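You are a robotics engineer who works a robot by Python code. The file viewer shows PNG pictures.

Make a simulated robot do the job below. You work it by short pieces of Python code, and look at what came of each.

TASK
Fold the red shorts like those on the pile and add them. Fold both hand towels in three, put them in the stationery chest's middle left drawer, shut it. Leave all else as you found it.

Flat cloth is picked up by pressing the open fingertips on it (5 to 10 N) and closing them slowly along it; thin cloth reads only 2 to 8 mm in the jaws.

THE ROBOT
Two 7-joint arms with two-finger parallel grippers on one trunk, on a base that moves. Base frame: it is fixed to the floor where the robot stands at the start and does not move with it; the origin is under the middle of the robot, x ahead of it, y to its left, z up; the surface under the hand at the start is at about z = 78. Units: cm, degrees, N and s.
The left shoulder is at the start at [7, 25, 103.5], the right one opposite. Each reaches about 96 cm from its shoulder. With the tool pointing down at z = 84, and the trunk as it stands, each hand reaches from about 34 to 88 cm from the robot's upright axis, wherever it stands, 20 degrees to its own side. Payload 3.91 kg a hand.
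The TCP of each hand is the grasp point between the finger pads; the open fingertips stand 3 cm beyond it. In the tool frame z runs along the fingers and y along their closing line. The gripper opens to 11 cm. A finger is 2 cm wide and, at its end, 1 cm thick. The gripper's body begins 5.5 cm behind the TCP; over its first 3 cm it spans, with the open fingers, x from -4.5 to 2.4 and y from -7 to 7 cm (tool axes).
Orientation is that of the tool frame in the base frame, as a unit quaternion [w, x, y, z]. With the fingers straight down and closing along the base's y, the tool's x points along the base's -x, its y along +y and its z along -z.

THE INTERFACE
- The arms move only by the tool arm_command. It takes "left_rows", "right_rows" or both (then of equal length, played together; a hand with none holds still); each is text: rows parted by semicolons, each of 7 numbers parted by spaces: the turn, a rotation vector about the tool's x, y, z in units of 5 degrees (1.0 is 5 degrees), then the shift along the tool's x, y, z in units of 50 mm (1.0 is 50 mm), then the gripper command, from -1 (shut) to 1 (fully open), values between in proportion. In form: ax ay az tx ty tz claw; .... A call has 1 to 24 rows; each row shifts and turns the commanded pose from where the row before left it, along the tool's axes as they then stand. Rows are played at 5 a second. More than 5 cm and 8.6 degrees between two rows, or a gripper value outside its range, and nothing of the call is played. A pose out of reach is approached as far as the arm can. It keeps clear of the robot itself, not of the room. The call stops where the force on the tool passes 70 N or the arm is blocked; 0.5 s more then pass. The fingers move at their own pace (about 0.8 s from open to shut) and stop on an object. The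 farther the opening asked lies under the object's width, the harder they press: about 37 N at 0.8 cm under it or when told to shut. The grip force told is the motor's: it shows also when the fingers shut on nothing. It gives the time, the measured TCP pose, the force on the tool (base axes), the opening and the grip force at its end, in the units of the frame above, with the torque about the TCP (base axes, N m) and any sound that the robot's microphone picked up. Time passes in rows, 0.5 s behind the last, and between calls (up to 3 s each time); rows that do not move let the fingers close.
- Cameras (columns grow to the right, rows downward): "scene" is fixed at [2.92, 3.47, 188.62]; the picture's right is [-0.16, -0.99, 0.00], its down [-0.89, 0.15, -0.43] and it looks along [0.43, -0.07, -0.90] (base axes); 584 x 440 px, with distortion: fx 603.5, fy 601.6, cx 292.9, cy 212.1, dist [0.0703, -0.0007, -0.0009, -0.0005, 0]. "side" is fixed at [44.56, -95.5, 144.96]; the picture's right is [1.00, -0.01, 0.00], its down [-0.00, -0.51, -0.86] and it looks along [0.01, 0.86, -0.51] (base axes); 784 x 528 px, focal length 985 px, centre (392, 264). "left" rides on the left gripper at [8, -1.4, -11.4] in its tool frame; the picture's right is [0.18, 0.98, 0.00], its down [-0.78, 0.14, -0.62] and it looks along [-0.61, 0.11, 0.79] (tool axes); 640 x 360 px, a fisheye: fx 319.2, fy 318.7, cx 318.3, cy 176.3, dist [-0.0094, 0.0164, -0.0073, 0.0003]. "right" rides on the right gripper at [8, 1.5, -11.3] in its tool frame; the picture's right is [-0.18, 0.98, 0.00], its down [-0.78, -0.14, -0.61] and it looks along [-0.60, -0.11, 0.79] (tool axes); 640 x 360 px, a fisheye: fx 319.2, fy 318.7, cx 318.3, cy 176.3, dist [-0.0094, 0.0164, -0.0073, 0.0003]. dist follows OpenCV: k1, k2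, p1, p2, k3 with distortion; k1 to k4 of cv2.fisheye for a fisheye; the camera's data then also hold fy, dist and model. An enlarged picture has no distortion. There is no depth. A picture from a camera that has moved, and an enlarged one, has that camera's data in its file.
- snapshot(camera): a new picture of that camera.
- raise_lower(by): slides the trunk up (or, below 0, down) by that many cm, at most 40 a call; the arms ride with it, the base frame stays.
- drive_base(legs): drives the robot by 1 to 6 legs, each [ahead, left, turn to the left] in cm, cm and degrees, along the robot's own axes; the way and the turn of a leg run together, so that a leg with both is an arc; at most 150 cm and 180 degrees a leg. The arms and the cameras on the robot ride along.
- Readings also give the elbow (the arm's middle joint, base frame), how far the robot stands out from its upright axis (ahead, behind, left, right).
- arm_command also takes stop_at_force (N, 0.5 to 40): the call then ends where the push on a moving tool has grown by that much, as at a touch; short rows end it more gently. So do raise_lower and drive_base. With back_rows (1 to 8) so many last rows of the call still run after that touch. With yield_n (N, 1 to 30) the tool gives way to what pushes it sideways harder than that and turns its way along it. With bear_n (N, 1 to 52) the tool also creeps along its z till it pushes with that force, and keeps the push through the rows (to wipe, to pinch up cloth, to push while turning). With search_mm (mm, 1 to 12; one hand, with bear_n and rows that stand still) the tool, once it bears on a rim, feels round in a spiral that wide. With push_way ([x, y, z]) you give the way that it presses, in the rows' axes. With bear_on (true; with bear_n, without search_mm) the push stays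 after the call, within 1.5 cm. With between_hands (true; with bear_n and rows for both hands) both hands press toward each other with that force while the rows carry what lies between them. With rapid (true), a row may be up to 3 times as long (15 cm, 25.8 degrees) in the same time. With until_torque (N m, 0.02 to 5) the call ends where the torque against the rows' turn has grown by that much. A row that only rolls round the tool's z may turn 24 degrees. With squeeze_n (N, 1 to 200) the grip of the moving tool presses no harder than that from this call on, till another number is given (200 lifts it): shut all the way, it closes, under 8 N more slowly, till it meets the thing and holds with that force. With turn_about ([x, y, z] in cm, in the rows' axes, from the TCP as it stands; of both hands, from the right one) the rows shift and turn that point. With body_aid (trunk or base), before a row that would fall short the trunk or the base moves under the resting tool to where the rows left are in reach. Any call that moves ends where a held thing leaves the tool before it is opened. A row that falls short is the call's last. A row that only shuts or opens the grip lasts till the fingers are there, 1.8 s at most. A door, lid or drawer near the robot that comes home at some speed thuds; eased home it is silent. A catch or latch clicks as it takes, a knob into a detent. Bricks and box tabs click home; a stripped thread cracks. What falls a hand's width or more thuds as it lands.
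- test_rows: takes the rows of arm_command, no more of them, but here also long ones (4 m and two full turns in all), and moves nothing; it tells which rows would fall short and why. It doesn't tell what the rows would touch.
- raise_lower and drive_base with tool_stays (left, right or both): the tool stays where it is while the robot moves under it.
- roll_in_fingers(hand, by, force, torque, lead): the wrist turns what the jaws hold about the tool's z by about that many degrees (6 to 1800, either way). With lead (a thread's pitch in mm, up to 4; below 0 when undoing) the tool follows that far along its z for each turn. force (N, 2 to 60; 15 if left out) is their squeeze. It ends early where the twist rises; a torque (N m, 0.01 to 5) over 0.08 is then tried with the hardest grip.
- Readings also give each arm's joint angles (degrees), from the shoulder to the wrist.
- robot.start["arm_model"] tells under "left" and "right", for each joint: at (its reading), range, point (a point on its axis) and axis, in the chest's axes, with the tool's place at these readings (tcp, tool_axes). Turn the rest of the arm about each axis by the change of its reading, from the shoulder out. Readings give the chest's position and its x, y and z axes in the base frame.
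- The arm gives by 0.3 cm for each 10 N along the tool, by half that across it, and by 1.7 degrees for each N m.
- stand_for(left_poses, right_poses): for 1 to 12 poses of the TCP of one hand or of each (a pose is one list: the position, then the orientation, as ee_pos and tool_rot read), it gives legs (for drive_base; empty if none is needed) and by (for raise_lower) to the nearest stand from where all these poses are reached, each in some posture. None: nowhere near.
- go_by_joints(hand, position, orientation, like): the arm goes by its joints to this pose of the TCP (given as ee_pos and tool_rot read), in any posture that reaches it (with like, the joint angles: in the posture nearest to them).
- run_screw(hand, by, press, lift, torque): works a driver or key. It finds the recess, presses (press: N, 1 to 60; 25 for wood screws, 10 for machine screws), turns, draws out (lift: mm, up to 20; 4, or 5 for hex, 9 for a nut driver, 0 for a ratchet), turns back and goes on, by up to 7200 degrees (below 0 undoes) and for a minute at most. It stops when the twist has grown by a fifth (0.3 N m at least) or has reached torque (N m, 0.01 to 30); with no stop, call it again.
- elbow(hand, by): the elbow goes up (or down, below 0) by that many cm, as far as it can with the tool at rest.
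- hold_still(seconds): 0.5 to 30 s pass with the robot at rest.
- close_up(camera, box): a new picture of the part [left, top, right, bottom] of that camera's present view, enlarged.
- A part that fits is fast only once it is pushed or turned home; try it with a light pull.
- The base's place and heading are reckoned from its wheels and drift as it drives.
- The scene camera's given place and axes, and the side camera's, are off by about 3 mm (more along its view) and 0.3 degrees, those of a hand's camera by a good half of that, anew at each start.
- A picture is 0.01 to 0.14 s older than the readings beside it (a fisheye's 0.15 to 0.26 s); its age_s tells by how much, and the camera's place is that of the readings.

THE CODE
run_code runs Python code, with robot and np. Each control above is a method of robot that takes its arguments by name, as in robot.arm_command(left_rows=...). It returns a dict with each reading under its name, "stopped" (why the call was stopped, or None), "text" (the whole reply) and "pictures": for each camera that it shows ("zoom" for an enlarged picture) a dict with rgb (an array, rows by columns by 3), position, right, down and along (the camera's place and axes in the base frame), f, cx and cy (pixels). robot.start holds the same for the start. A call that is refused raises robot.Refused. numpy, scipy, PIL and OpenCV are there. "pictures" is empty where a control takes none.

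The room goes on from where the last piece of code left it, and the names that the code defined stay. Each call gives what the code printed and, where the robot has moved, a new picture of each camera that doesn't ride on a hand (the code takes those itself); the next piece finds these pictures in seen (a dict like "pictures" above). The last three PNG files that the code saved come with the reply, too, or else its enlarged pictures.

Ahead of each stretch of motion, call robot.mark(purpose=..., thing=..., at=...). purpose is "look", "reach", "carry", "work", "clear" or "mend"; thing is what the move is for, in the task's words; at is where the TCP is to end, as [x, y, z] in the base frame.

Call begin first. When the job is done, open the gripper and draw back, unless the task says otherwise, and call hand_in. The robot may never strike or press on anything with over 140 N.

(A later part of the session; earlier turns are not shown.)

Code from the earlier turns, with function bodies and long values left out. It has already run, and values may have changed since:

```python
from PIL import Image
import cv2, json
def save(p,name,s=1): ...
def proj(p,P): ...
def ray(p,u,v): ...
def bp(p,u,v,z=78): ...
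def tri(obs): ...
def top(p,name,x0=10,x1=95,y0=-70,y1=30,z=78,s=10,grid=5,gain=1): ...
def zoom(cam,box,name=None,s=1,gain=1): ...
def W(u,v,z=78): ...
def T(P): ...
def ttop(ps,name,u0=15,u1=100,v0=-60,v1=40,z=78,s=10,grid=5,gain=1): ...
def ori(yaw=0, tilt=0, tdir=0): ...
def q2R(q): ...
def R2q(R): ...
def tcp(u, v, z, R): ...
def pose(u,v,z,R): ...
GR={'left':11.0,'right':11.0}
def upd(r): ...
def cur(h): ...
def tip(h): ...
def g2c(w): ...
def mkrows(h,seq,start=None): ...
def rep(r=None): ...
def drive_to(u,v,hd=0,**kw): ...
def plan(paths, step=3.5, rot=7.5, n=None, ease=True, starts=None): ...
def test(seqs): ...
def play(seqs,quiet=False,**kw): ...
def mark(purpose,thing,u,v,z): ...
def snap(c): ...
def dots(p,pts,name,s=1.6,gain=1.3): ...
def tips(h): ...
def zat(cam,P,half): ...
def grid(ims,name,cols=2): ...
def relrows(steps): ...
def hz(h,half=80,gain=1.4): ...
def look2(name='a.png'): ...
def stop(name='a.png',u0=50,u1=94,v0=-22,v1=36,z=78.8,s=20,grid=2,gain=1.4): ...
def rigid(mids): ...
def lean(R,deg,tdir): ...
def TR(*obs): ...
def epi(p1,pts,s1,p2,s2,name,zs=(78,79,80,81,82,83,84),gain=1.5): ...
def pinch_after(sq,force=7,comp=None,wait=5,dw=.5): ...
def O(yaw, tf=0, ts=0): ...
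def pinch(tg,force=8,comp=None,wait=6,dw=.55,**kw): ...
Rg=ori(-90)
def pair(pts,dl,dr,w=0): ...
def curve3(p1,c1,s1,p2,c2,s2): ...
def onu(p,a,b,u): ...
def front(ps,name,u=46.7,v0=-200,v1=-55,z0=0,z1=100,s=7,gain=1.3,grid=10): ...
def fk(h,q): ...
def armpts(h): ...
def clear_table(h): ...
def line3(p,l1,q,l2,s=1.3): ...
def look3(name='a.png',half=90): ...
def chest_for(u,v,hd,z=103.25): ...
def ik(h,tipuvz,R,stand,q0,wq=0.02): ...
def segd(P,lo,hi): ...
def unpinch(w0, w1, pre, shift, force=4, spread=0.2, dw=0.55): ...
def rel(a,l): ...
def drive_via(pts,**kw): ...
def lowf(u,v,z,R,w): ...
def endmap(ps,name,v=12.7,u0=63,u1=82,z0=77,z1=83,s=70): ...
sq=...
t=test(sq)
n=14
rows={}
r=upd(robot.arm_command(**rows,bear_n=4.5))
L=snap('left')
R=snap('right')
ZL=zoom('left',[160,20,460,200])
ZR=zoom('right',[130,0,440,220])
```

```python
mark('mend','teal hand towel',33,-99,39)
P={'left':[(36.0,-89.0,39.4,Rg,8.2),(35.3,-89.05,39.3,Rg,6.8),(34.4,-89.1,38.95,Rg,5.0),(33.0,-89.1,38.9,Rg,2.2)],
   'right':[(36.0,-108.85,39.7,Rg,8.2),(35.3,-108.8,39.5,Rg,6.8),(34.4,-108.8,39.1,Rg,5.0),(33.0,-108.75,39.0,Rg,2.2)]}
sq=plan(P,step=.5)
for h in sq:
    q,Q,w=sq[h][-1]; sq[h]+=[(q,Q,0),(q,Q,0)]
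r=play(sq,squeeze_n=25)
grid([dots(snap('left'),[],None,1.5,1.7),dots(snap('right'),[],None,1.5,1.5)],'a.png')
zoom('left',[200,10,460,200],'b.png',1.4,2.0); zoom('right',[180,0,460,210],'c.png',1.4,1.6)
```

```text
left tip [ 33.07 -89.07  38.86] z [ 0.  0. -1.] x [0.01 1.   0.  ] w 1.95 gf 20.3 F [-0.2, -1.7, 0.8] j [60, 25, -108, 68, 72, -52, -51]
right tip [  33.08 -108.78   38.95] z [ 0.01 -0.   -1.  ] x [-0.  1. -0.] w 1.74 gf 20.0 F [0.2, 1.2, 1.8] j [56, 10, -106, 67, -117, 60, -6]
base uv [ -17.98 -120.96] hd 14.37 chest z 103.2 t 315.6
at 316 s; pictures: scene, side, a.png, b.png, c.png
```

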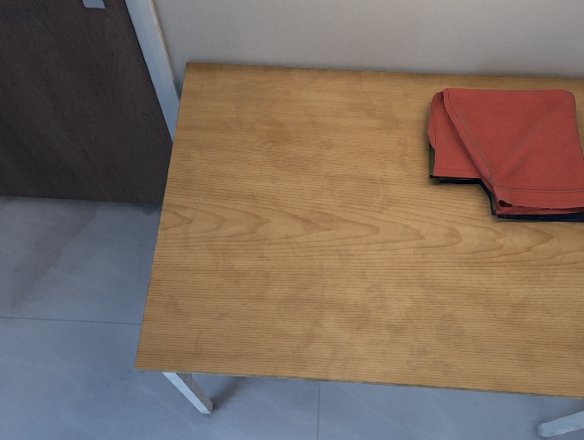

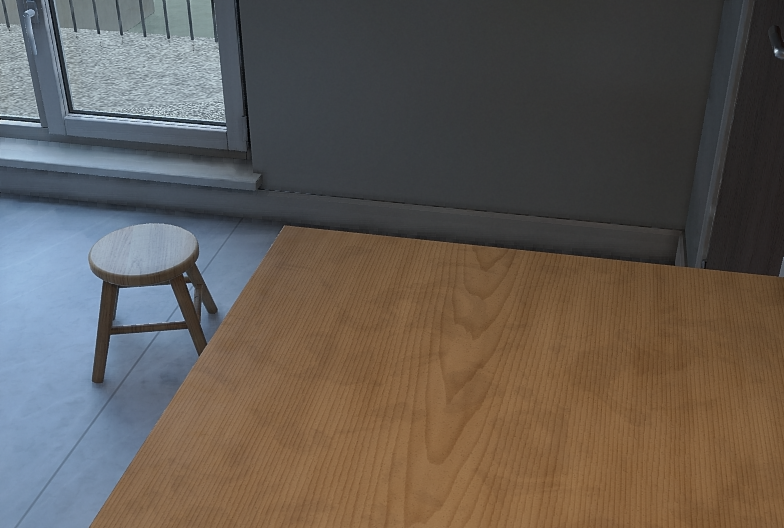

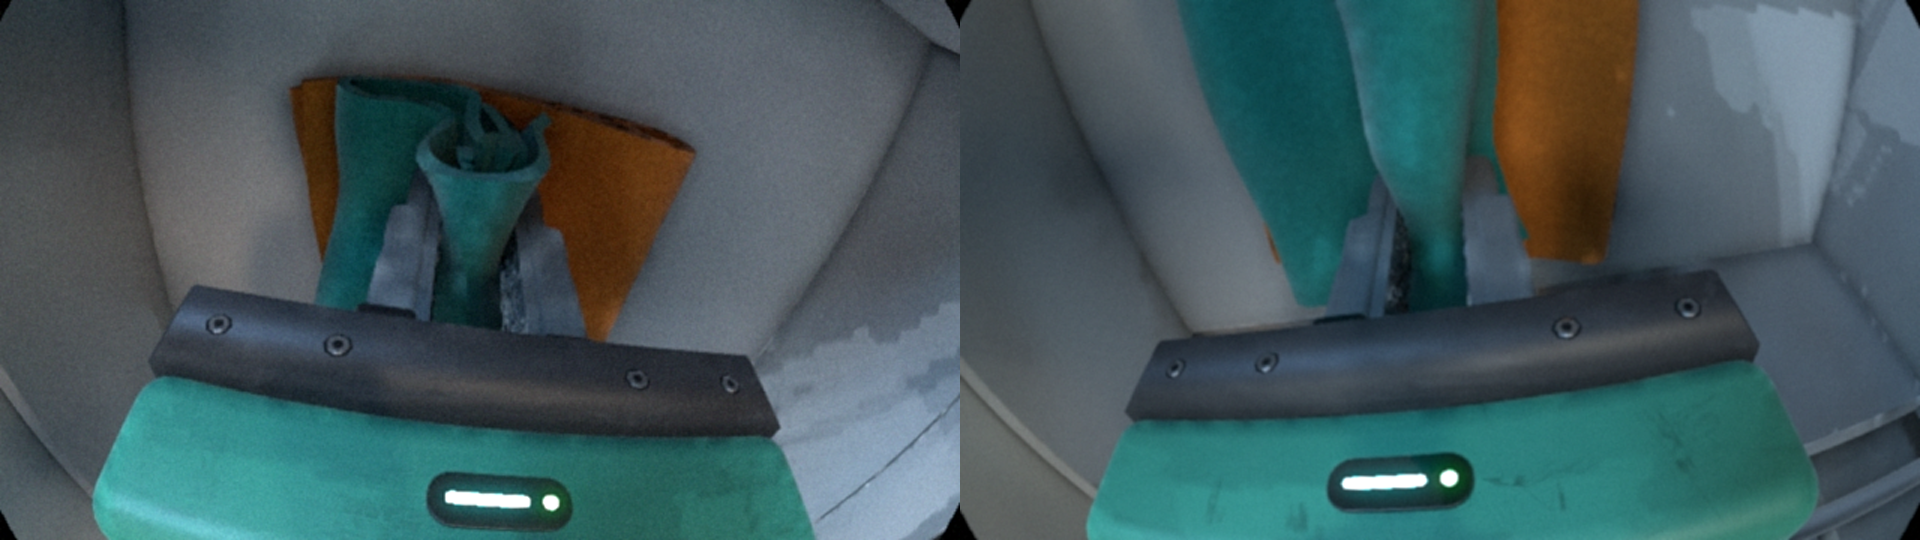

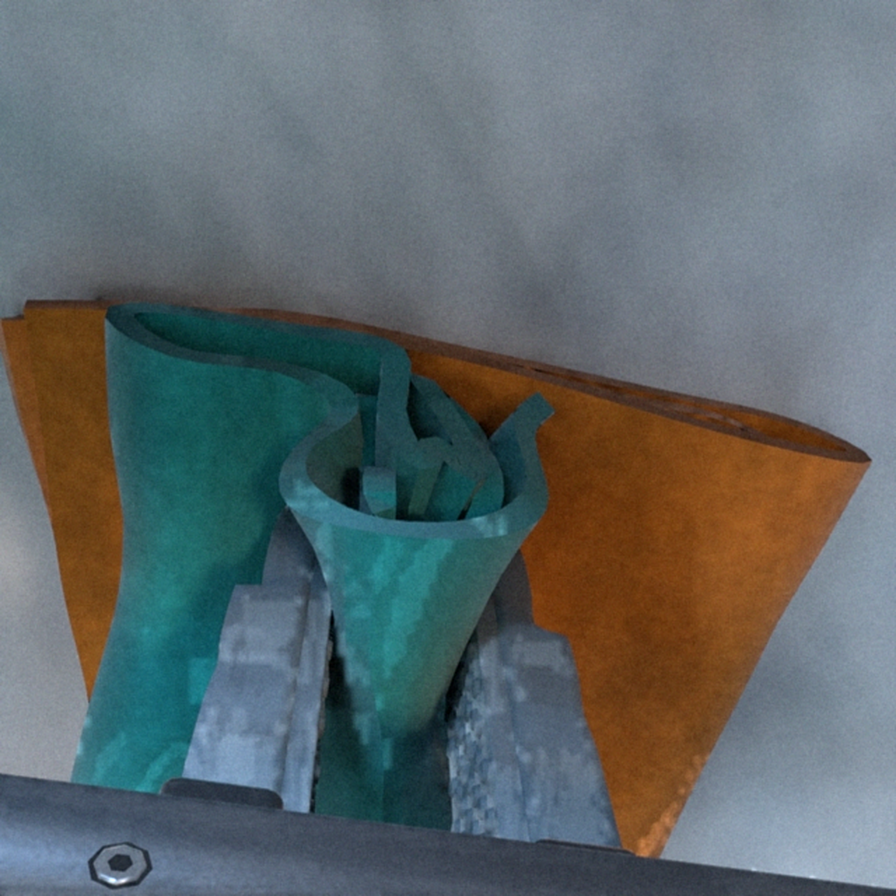

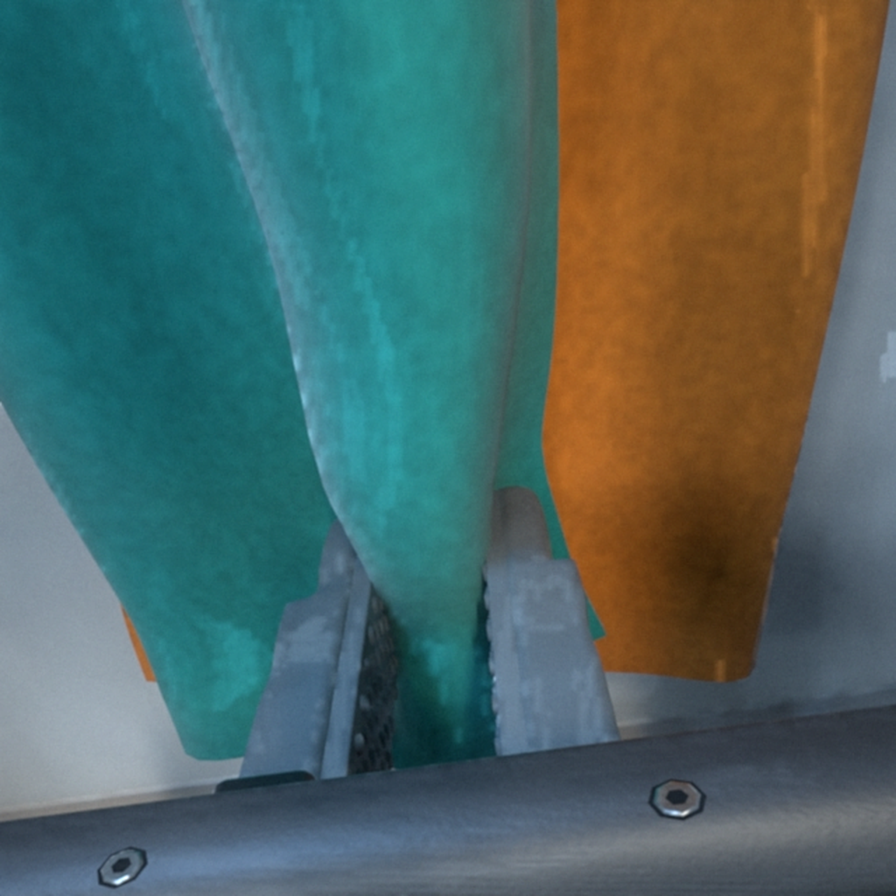

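```python
Rt15=O(-90,15,0); Rt8=O(-90,8,0)
mark('mend','teal hand towel',38.7,-99,39.7)
P={'left':[(33.4,-89.1,40.6,O(-90,3,0),0),(36.5,-89.1,41.4,O(-90,10,0),0),(39.0,-89.1,40.9,Rt15,0),(39.0,-89.1,39.7,Rt15,0)],
   'right':[(33.4,-108.75,40.7,O(-90,3,0),0),(36.2,-108.75,41.5,O(-90,10,0),0),(38.5,-108.75,41.0,Rt15,0),(38.5,-108.75,39.8,Rt15,0)]}
sq=plan(P,step=1.3,rot=4)
t=test(sq)
if 'every row' in t['text']:
    r=play(sq); print(clear_table('left'))
    grid([dots(snap('left'),[],None,1.5,1.7),dots(snap('right'),[],None,1.5,1.5)],'a.png')
    zoom('left',[170,10,460,210],'b.png',1.4,2.0); zoom('right',[170,0,460,220],'c.png',1.4,1.6)
```

```text
8 rows: every row is in reach
left tip [ 38.98 -89.11  39.69] z [ 0.26  0.   -0.97] x [-0.  1.  0.] w 1.88 gf 20.8 F [0.1, -0.5, 0.0] j [60, 25, -108, 68, 57, -42, -41]
right tip [  38.55 -108.72   39.68] z [ 0.25  0.   -0.97] x [0. 1. 0.] w 1.63 gf 20.6 F [0.5, 0.0, 0.7] j [58, 9, -109, 67, -132, 58, 4]
base uv [ -17.98 -120.96] hd 14.37 chest z 103.13 t 318.4
(array([  9.5, -72.1,  84.1]), [14.9, 10.6, 20.6])
at 318 s; pictures: scene, side, a.png, b.png, c.png
```

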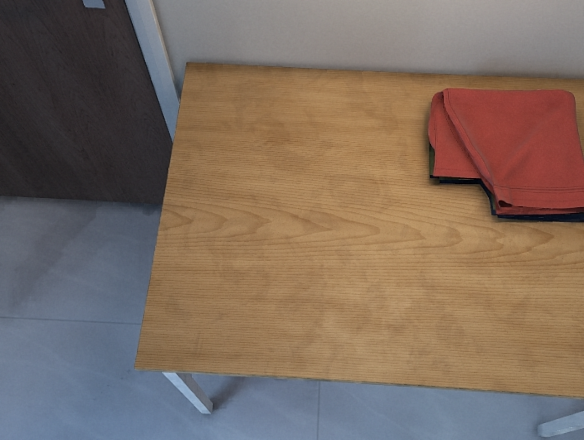

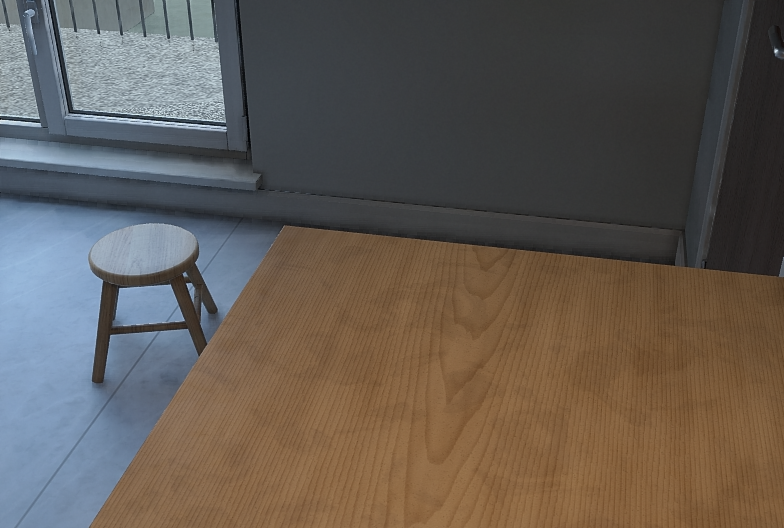

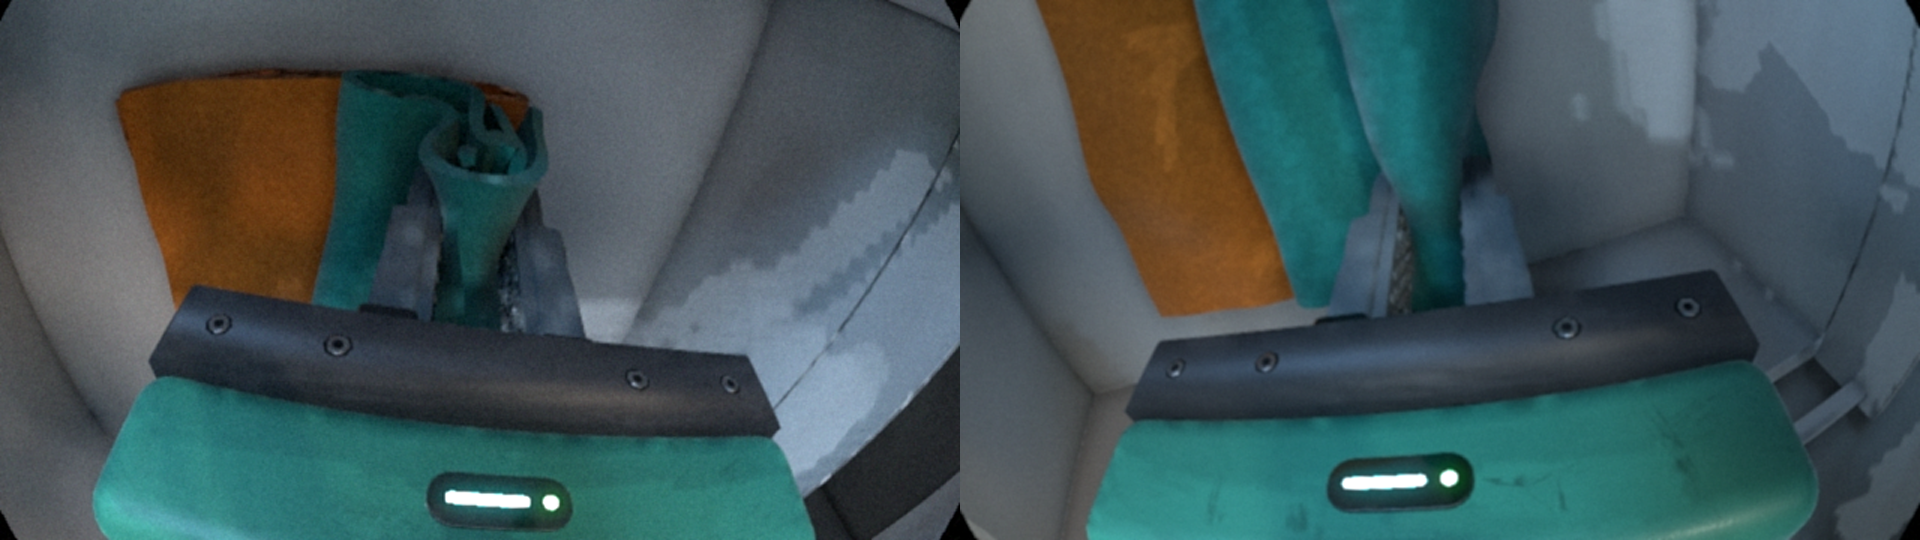

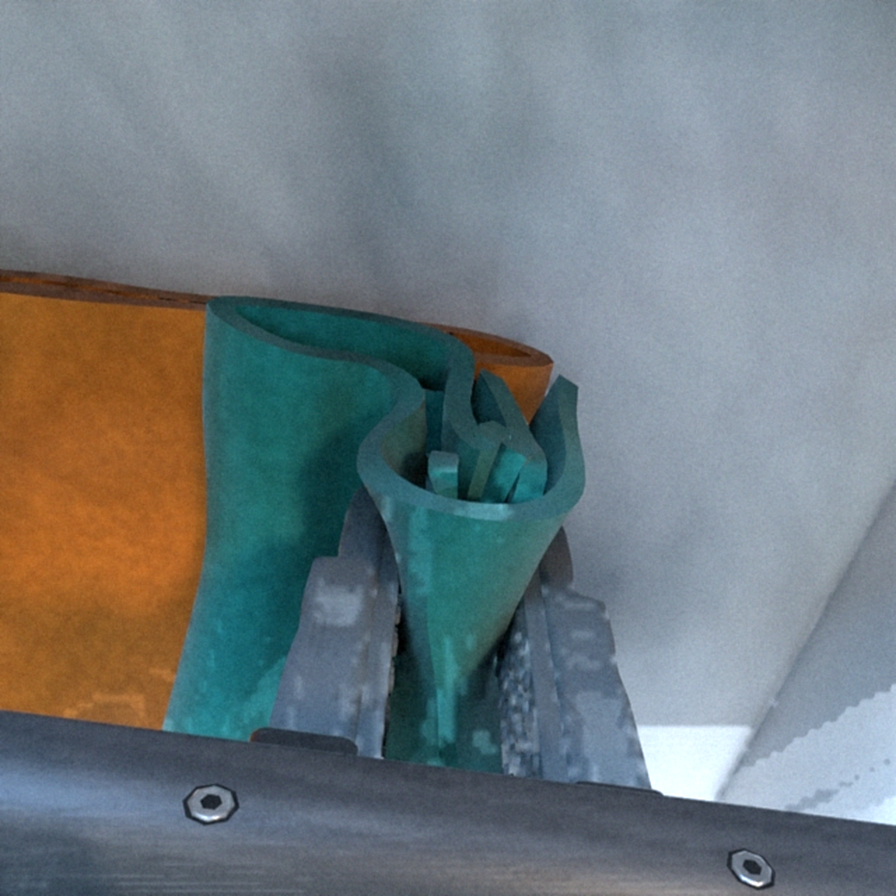

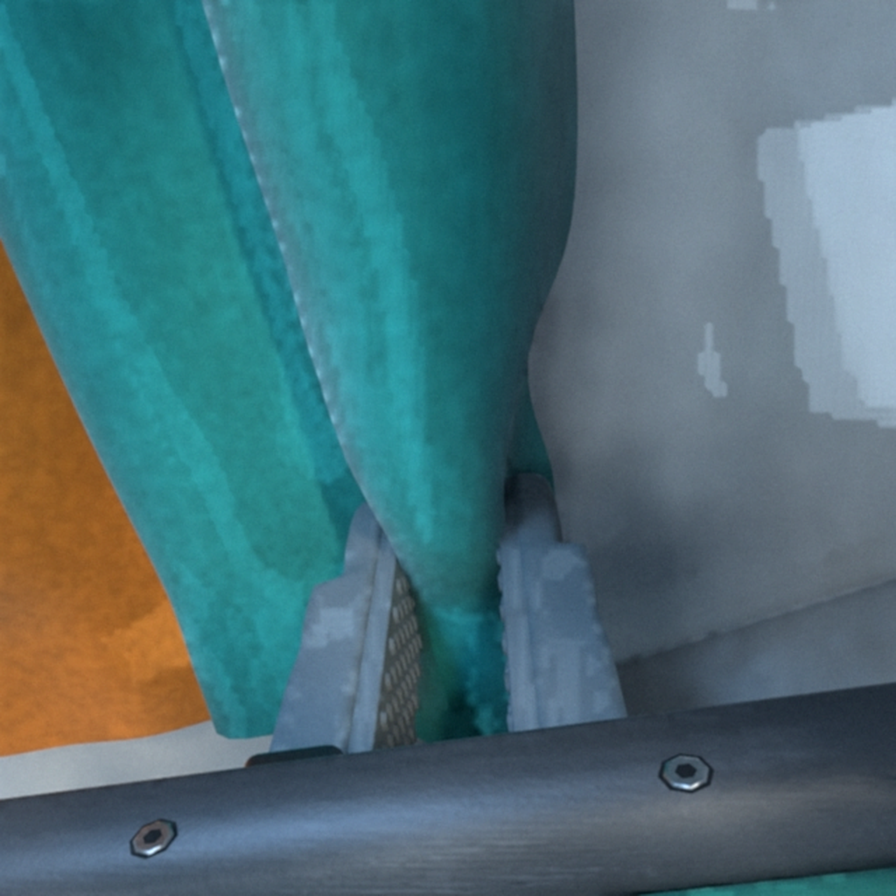

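```python
mark('mend','teal hand towel',35,-99,45)
P={'left':[(37.8,-89.1,39.4,Rt15,0)],'right':[(37.3,-108.75,39.5,Rt15,0)]}
s1=plan(P,n=3,ease=False)
st={h:s1[h][-1][:2] for h in s1}
GR['left']=1.9;GR['right']=1.7
P={'left':[(39.6,-89.1,40.1,Rt15,5.8),(38.9,-89.1,43.2,Rt15,6.3),(37.6,-89.1,45.2,O(-90,12,0),5.6),(34.0,-89.1,45.0,Rt8,4.2)],
   'right':[(39.2,-108.75,40.2,Rt15,5.8),(38.5,-108.75,43.2,Rt15,6.3),(37.2,-108.75,45.2,O(-90,12,0),5.6),(33.2,-108.75,45.0,Rt8,4.2)]}
s2=plan({h:P[h][:1] for h in P},n=5,ease=False,starts=st)
st={h:s2[h][-1][:2] for h in s2}; GR['left']=GR['right']=5.8
s3=plan({h:P[h][1:] for h in P},step=1.8,starts=st)
sq={h:s1[h]+s2[h]+s3[h] for h in P}
t=test(sq)
if 'every row' in t['text']:
    r=play(sq); print(clear_table('left'))
    L=snap('left');R=snap('right')
    grid([dots(L,[],None,1.5,1.7),dots(R,[],None,1.5,1.5)],'a.png')
    ZL=zoom('left',[190,0,480,200],'b.png',1.4,2.0); ZR=zoom('right',[190,0,480,220])
    Image.fromarray(np.hstack([ttop([L,ZL],None,22,48,-100,-82,39.5,30,0,2.0),ttop([R,ZR],None,22,48,-118,-100,39.5,30,0,1.6)])).save('c.png')
```

```text
15 rows: every row is in reach
left tip [ 33.97 -89.11  44.88] z [ 0.15 -0.   -0.99] x [-0.  1. -0.] w 4.14 gf 0.1 F [0.2, -0.8, 0.0] j [65, 32, -108, 83, 62, -51, -39]
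right tip [  33.15 -108.73   45.  ] z [ 0.15 -0.   -0.99] x [-0.  1. -0.] w 4.15 gf 0.0 F [0.0, 0.3, 0.0] j [61, 13, -107, 81, -126, 66, 7]
base uv [ -17.98 -120.96] hd 14.37 chest z 103.1 t 322.0
(array([  8. , -68.1,  87.6]), [17.4, 9.8, 20.5])
at 322 s; pictures: scene, side, a.png, b.png, c.png
```

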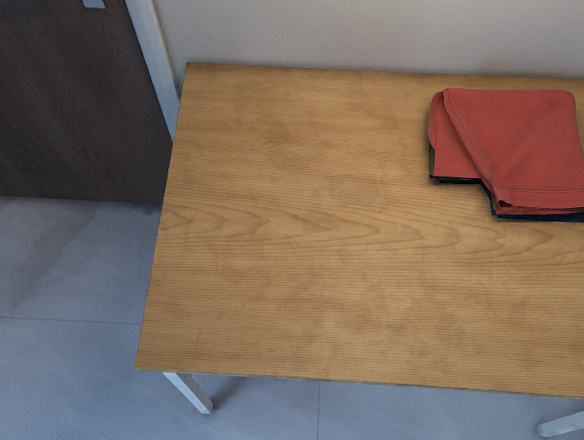

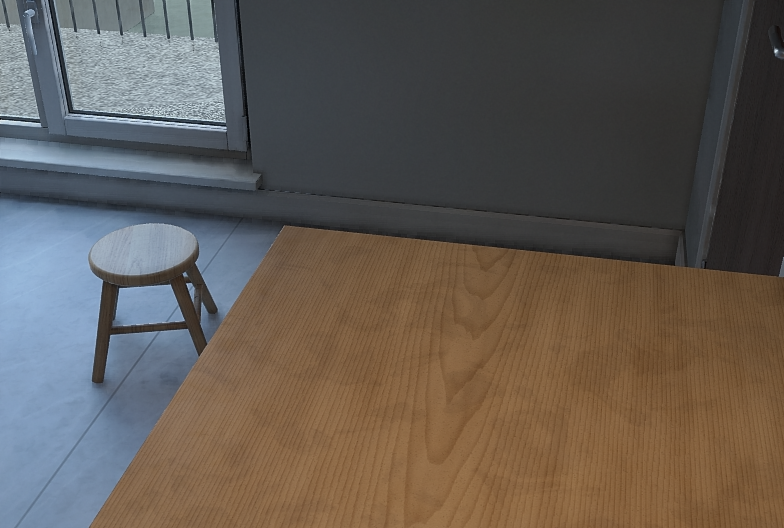

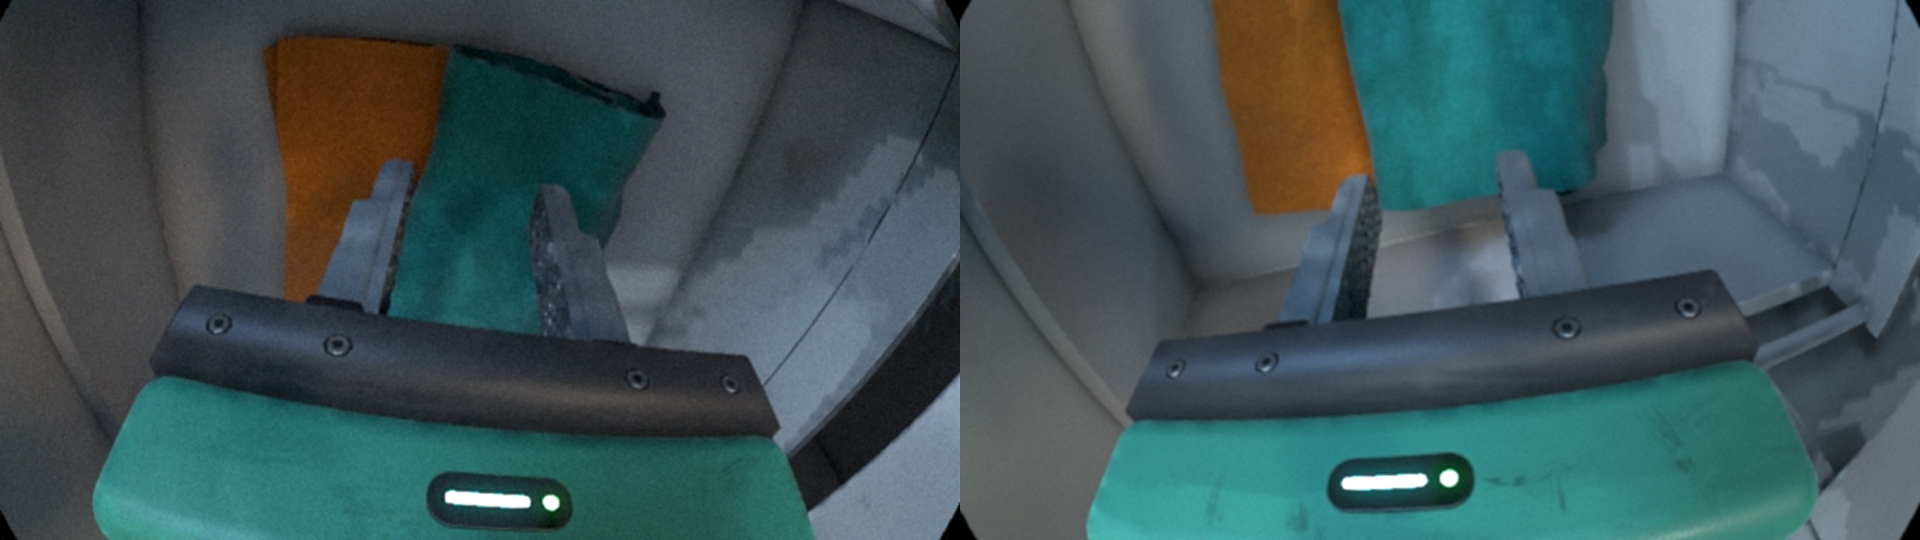

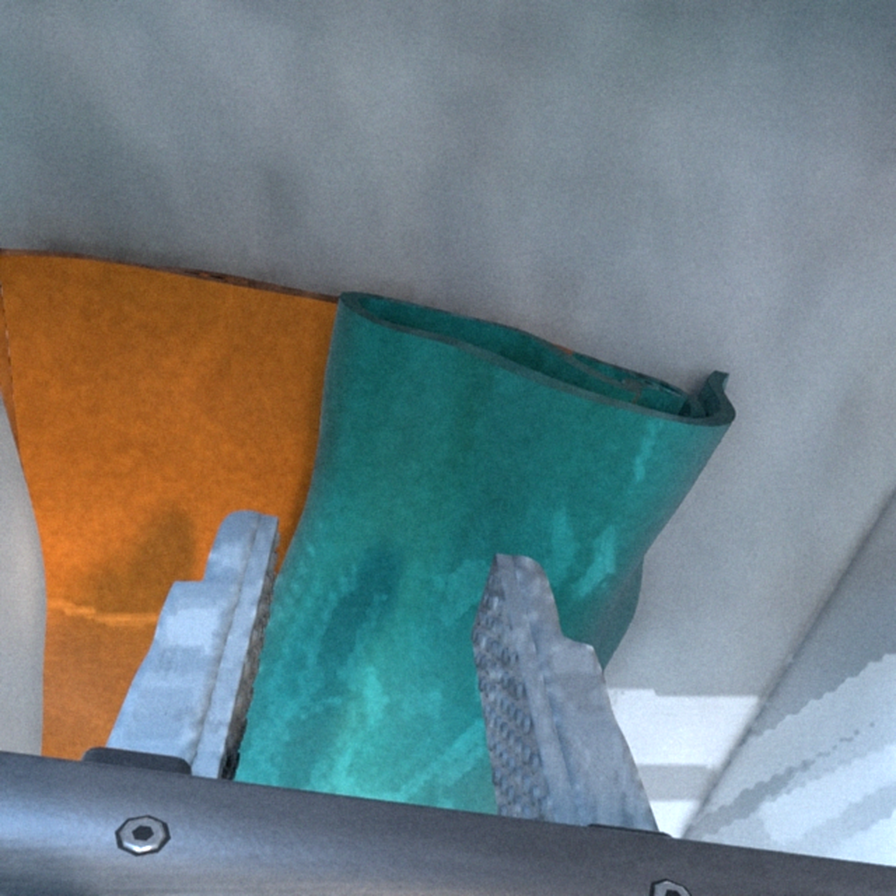

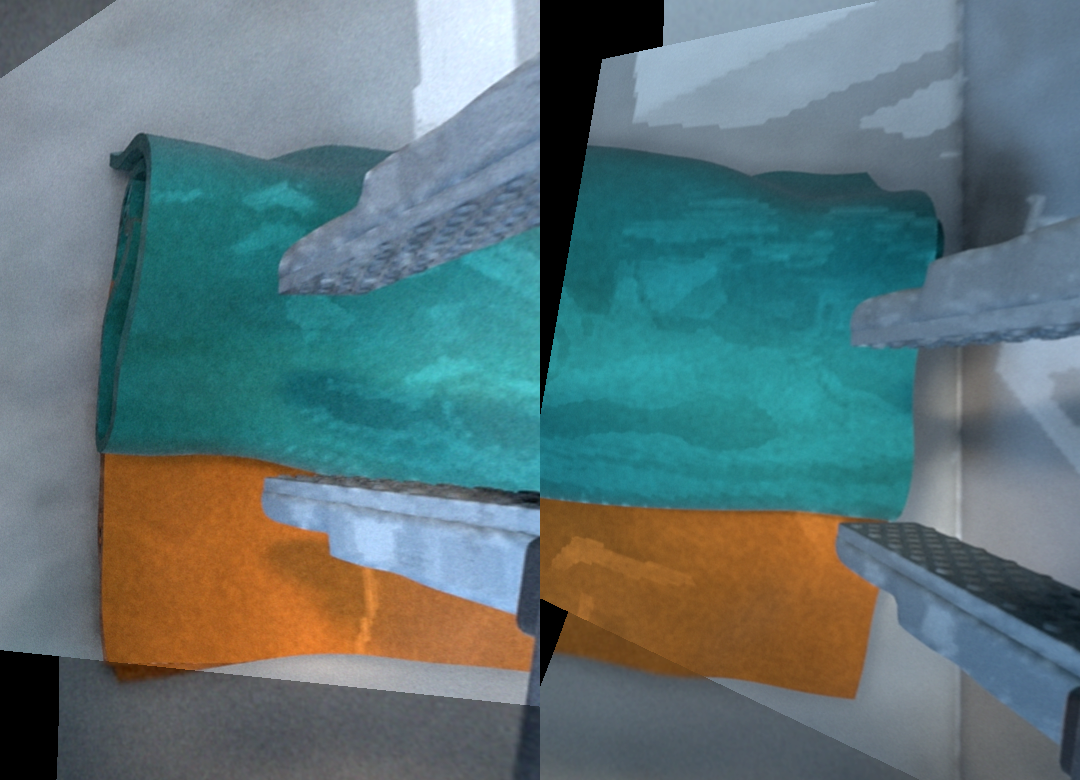

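```python
Z=zoom('left',[360,20,460,100]); im=np.asarray(Z['rgb']).astype(float); im=255*(np.clip(im/110,0,1)**.7)
Image.fromarray(cv2.resize(im.astype(np.uint8),None,fx=1.5,fy=1.5,interpolation=cv2.INTER_CUBIC)).save('a.png')
ttop([L,ZL],'b.png',22,48,-100,-82,39.5,34,1,2.0);ttop([R,ZR],'c.png',22,48,-118,-100,39.5,34,1,1.6)
```

```text
at 322 s; pictures: a.png, b.png, c.png
```

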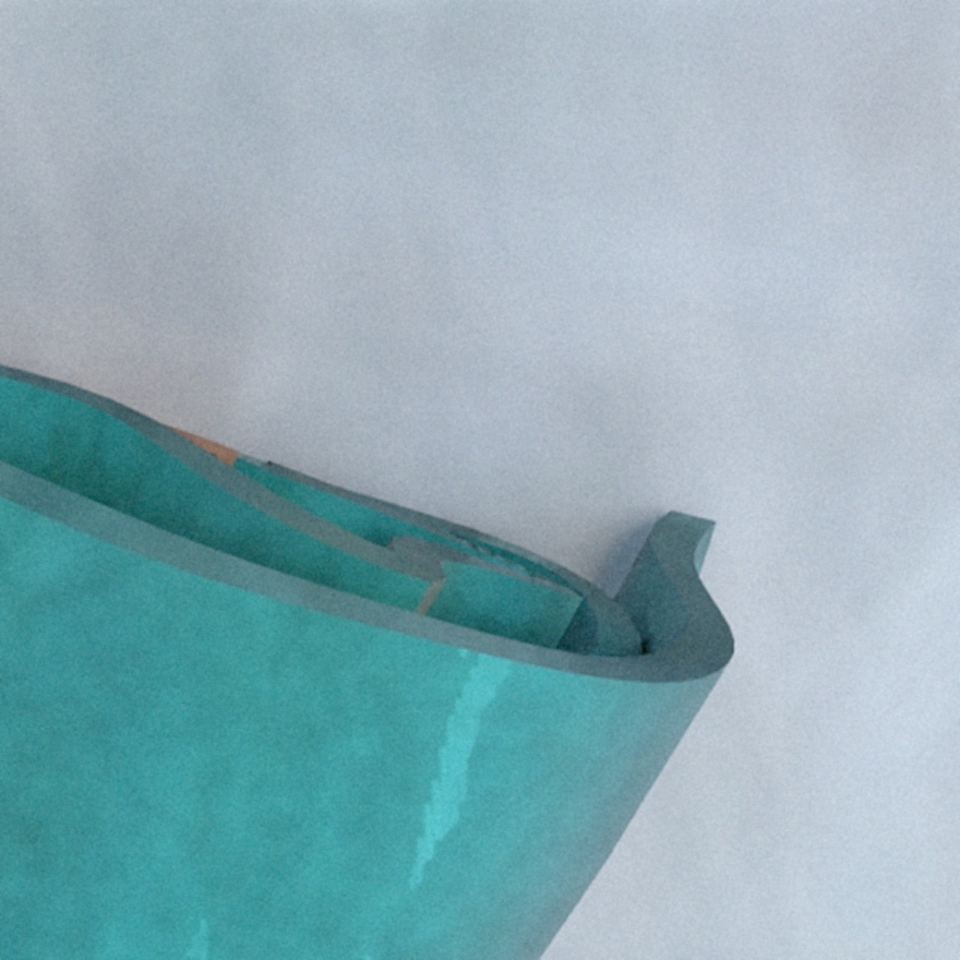

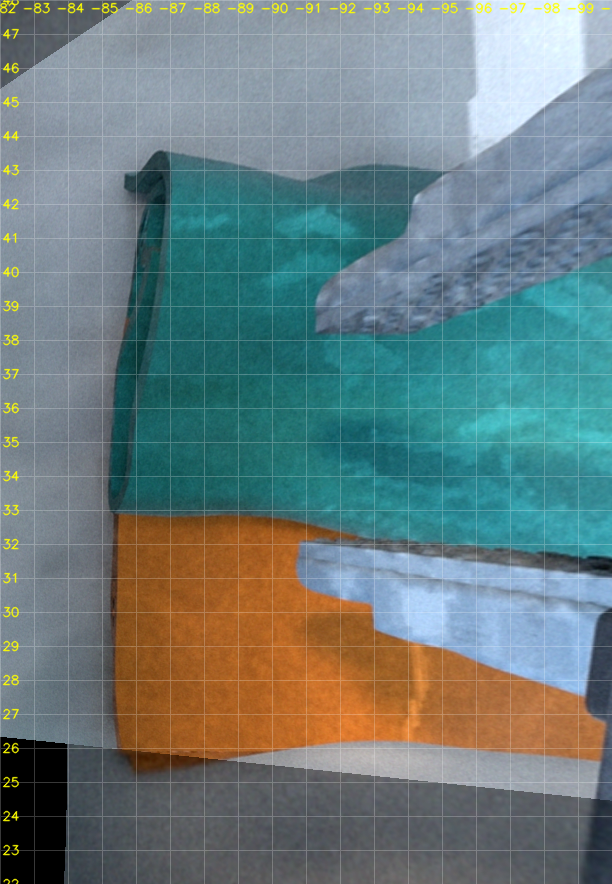

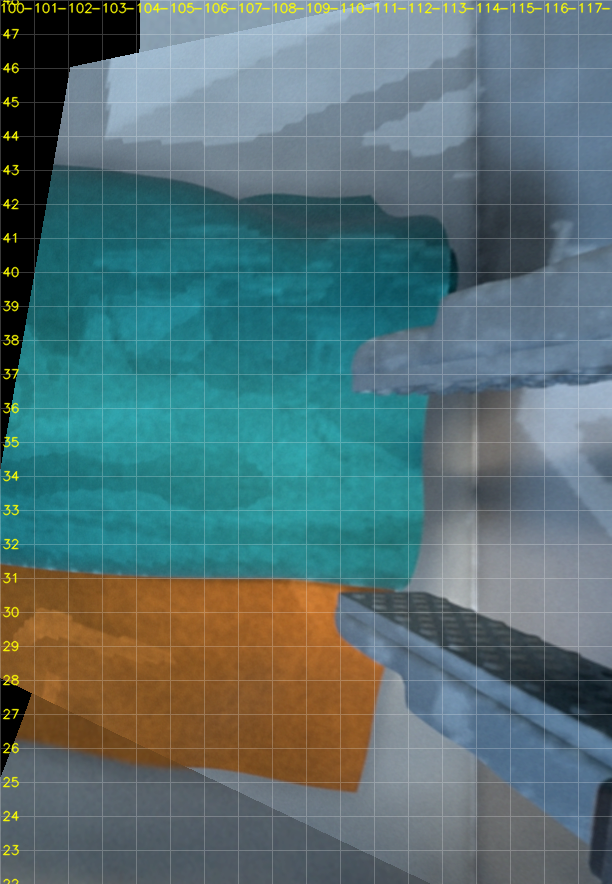

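```python
Rt4=O(-90,4,0)
mark('mend','teal hand towel',33.9,-99,38.5)
s1=plan({'left':[(33.7,-89.1,40.5,Rt4,3.7),(33.7,-89.1,38.4,Rt4,3.7)],'right':[(31.95,-108.75,40.7,Rt4,3.7),(31.9,-108.75,38.65,Rt4,3.7)]},step=1.5)
st={h:s1[h][-1][:2] for h in s1}; GR['left']=GR['right']=3.7
s2=plan({'left':[(34.9,-89.1,38.45,Rt4,1.3)],'right':[(33.1,-108.75,38.7,Rt4,1.3)]},n=5,ease=False,starts=st)
sq={h:s1[h]+[s1[h][-1]]+s2[h]+[(s2[h][-1][0],s2[h][-1][1],0)]*2 for h in s1}
r=play(sq,squeeze_n=25)
grid([dots(snap('left'),[],None,1.5,1.7),dots(snap('right'),[],None,1.5,1.5)],'a.png')
zoom('left',[200,10,460,200],'b.png',1.4,2.0); zoom('right',[180,0,460,210],'c.png',1.4,1.6)
```

```text
left tip [ 34.89 -89.05  38.58] z [ 0.06  0.01 -1.  ] x [-0.    1.    0.01] w 0.44 gf 23.2 F [-0.3, -0.5, 3.5] j [60, 24, -108, 67, 69, -50, -49]
right tip [  33.07 -108.75   38.85] z [ 0.07 -0.   -1.  ] x [-0.  1. -0.] w 0.54 gf 21.6 F [0.0, 1.2, 1.8] j [56, 10, -108, 69, -122, 59, -1]
base uv [ -17.98 -120.96] hd 14.37 chest z 103.26 t 326.4
at 326 s; pictures: scene, side, a.png, b.png, c.png
```

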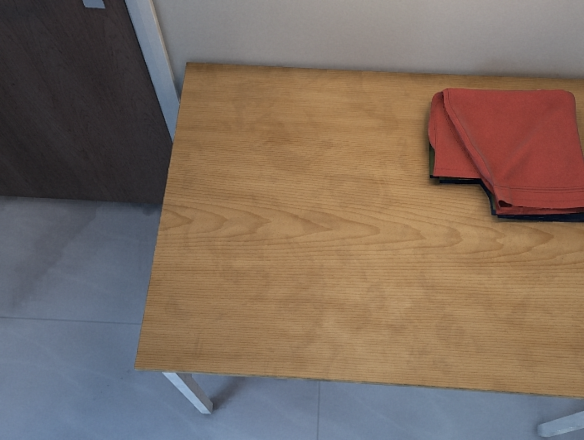

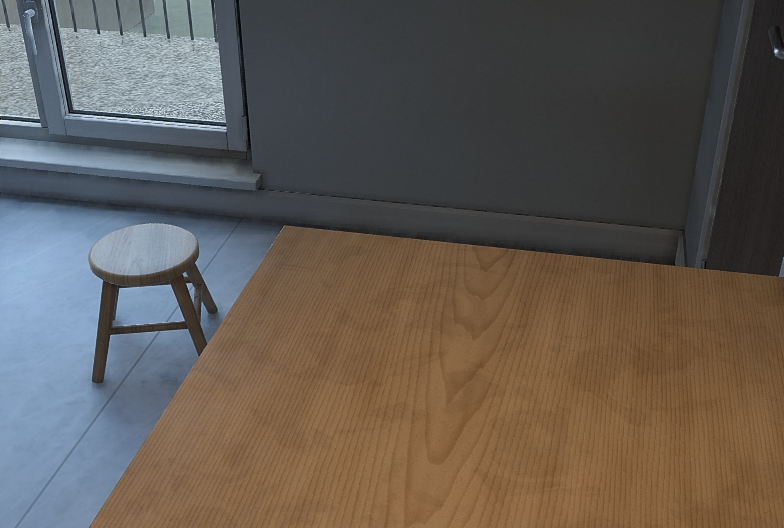

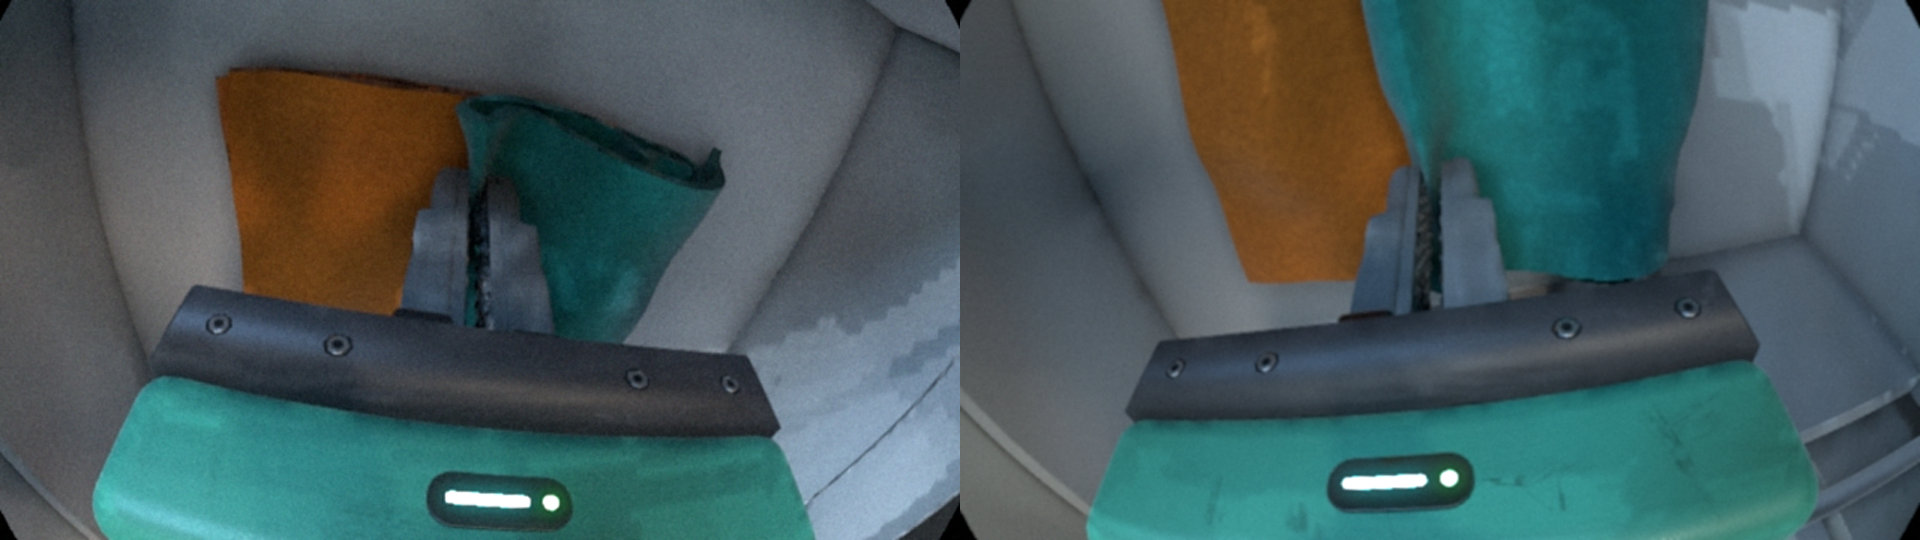

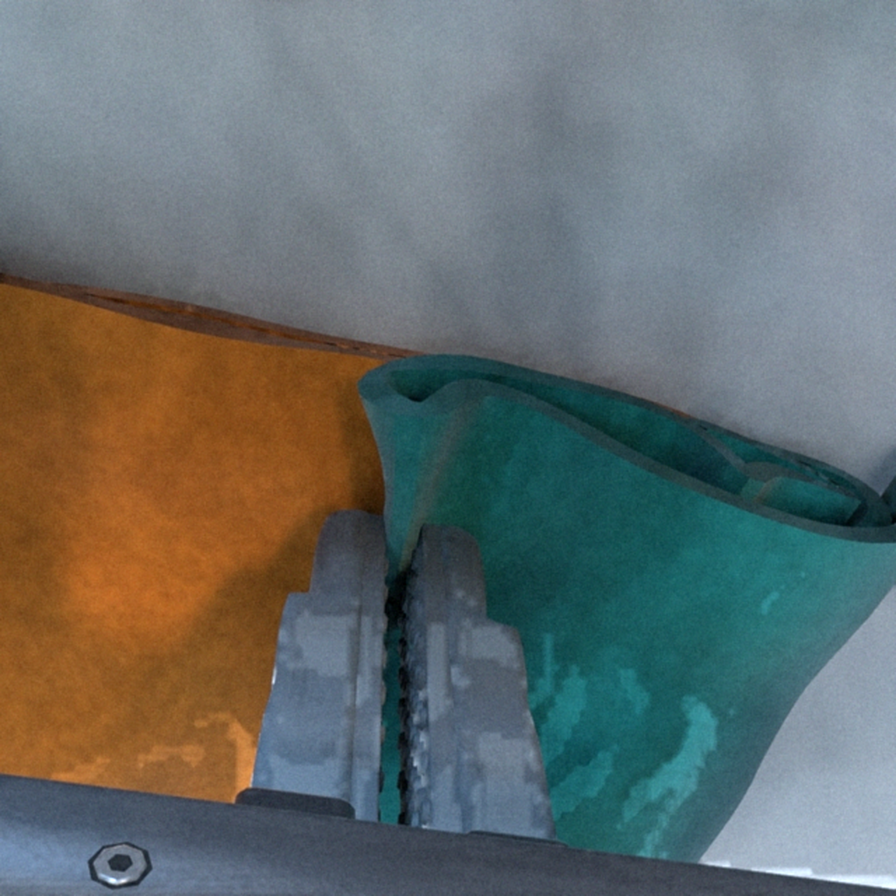

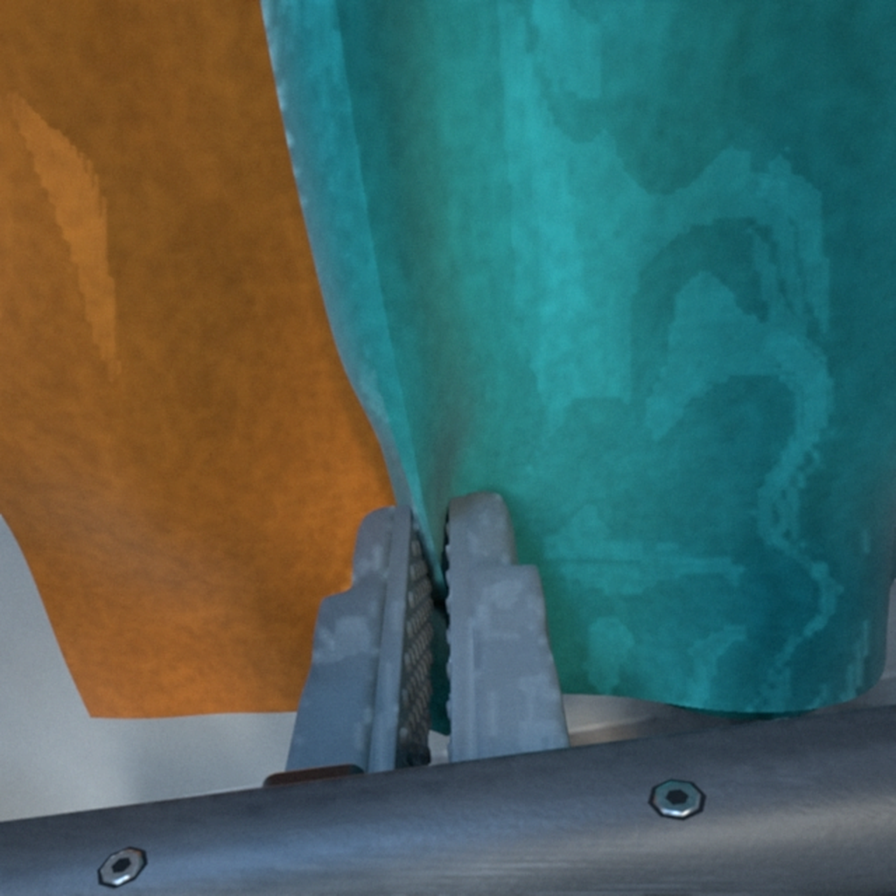

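```python
mark('mend','teal hand towel',27,-99,40.3)
sq=plan({'left':[(34.5,-89.05,39.9,Rt4,0),(31.5,-89.05,40.5,Rt4,0),(27.4,-89.05,40.4,Rt4,0)],'right':[(32.8,-108.75,40.1,Rt4,0),(30.3,-108.75,40.7,Rt4,0),(26.7,-108.75,40.5,Rt4,0)]},step=.9)
t=test(sq)
if 'every row' in t['text']:
    r=play(sq); print(clear_table('left'))
    L=snap('left');R=snap('right')
    grid([dots(L,[],None,1.5,1.7),dots(R,[],None,1.5,1.5)],'a.png')
    ZL=zoom('left',[280,10,580,210],'b.png',1.4,2.0); ZR=zoom('right',[270,0,570,220])
    Image.fromarray(np.hstack([ttop([L,ZL],None,20,46,-100,-82,39.5,30,0,2.0),ttop([R,ZR],None,20,46,-118,-100,39.5,30,0,1.6)])).save('c.png')
```

```text
11 rows: every row is in reach
left tip [ 27.31 -89.07  40.29] z [ 0.07 -0.   -1.  ] x [ 0.  1. -0.] w 0.43 gf 23.1 F [0.4, -0.4, -0.1] j [60, 34, -111, 85, 59, -50, -36]
right tip [  26.73 -108.73   40.38] z [ 0.07  0.01 -1.  ] x [0.   1.   0.01] w 0.53 gf 21.2 F [0.3, 0.2, 0.1] j [56, 11, -109, 81, -127, 63, 10]
base uv [ -17.98 -120.96] hd 14.37 chest z 103.15 t 329.0
(array([  6. , -67.6,  85.5]), [18.2, 11.7, 20.6])
at 329 s; pictures: scene, side, a.png, b.png, c.png
```

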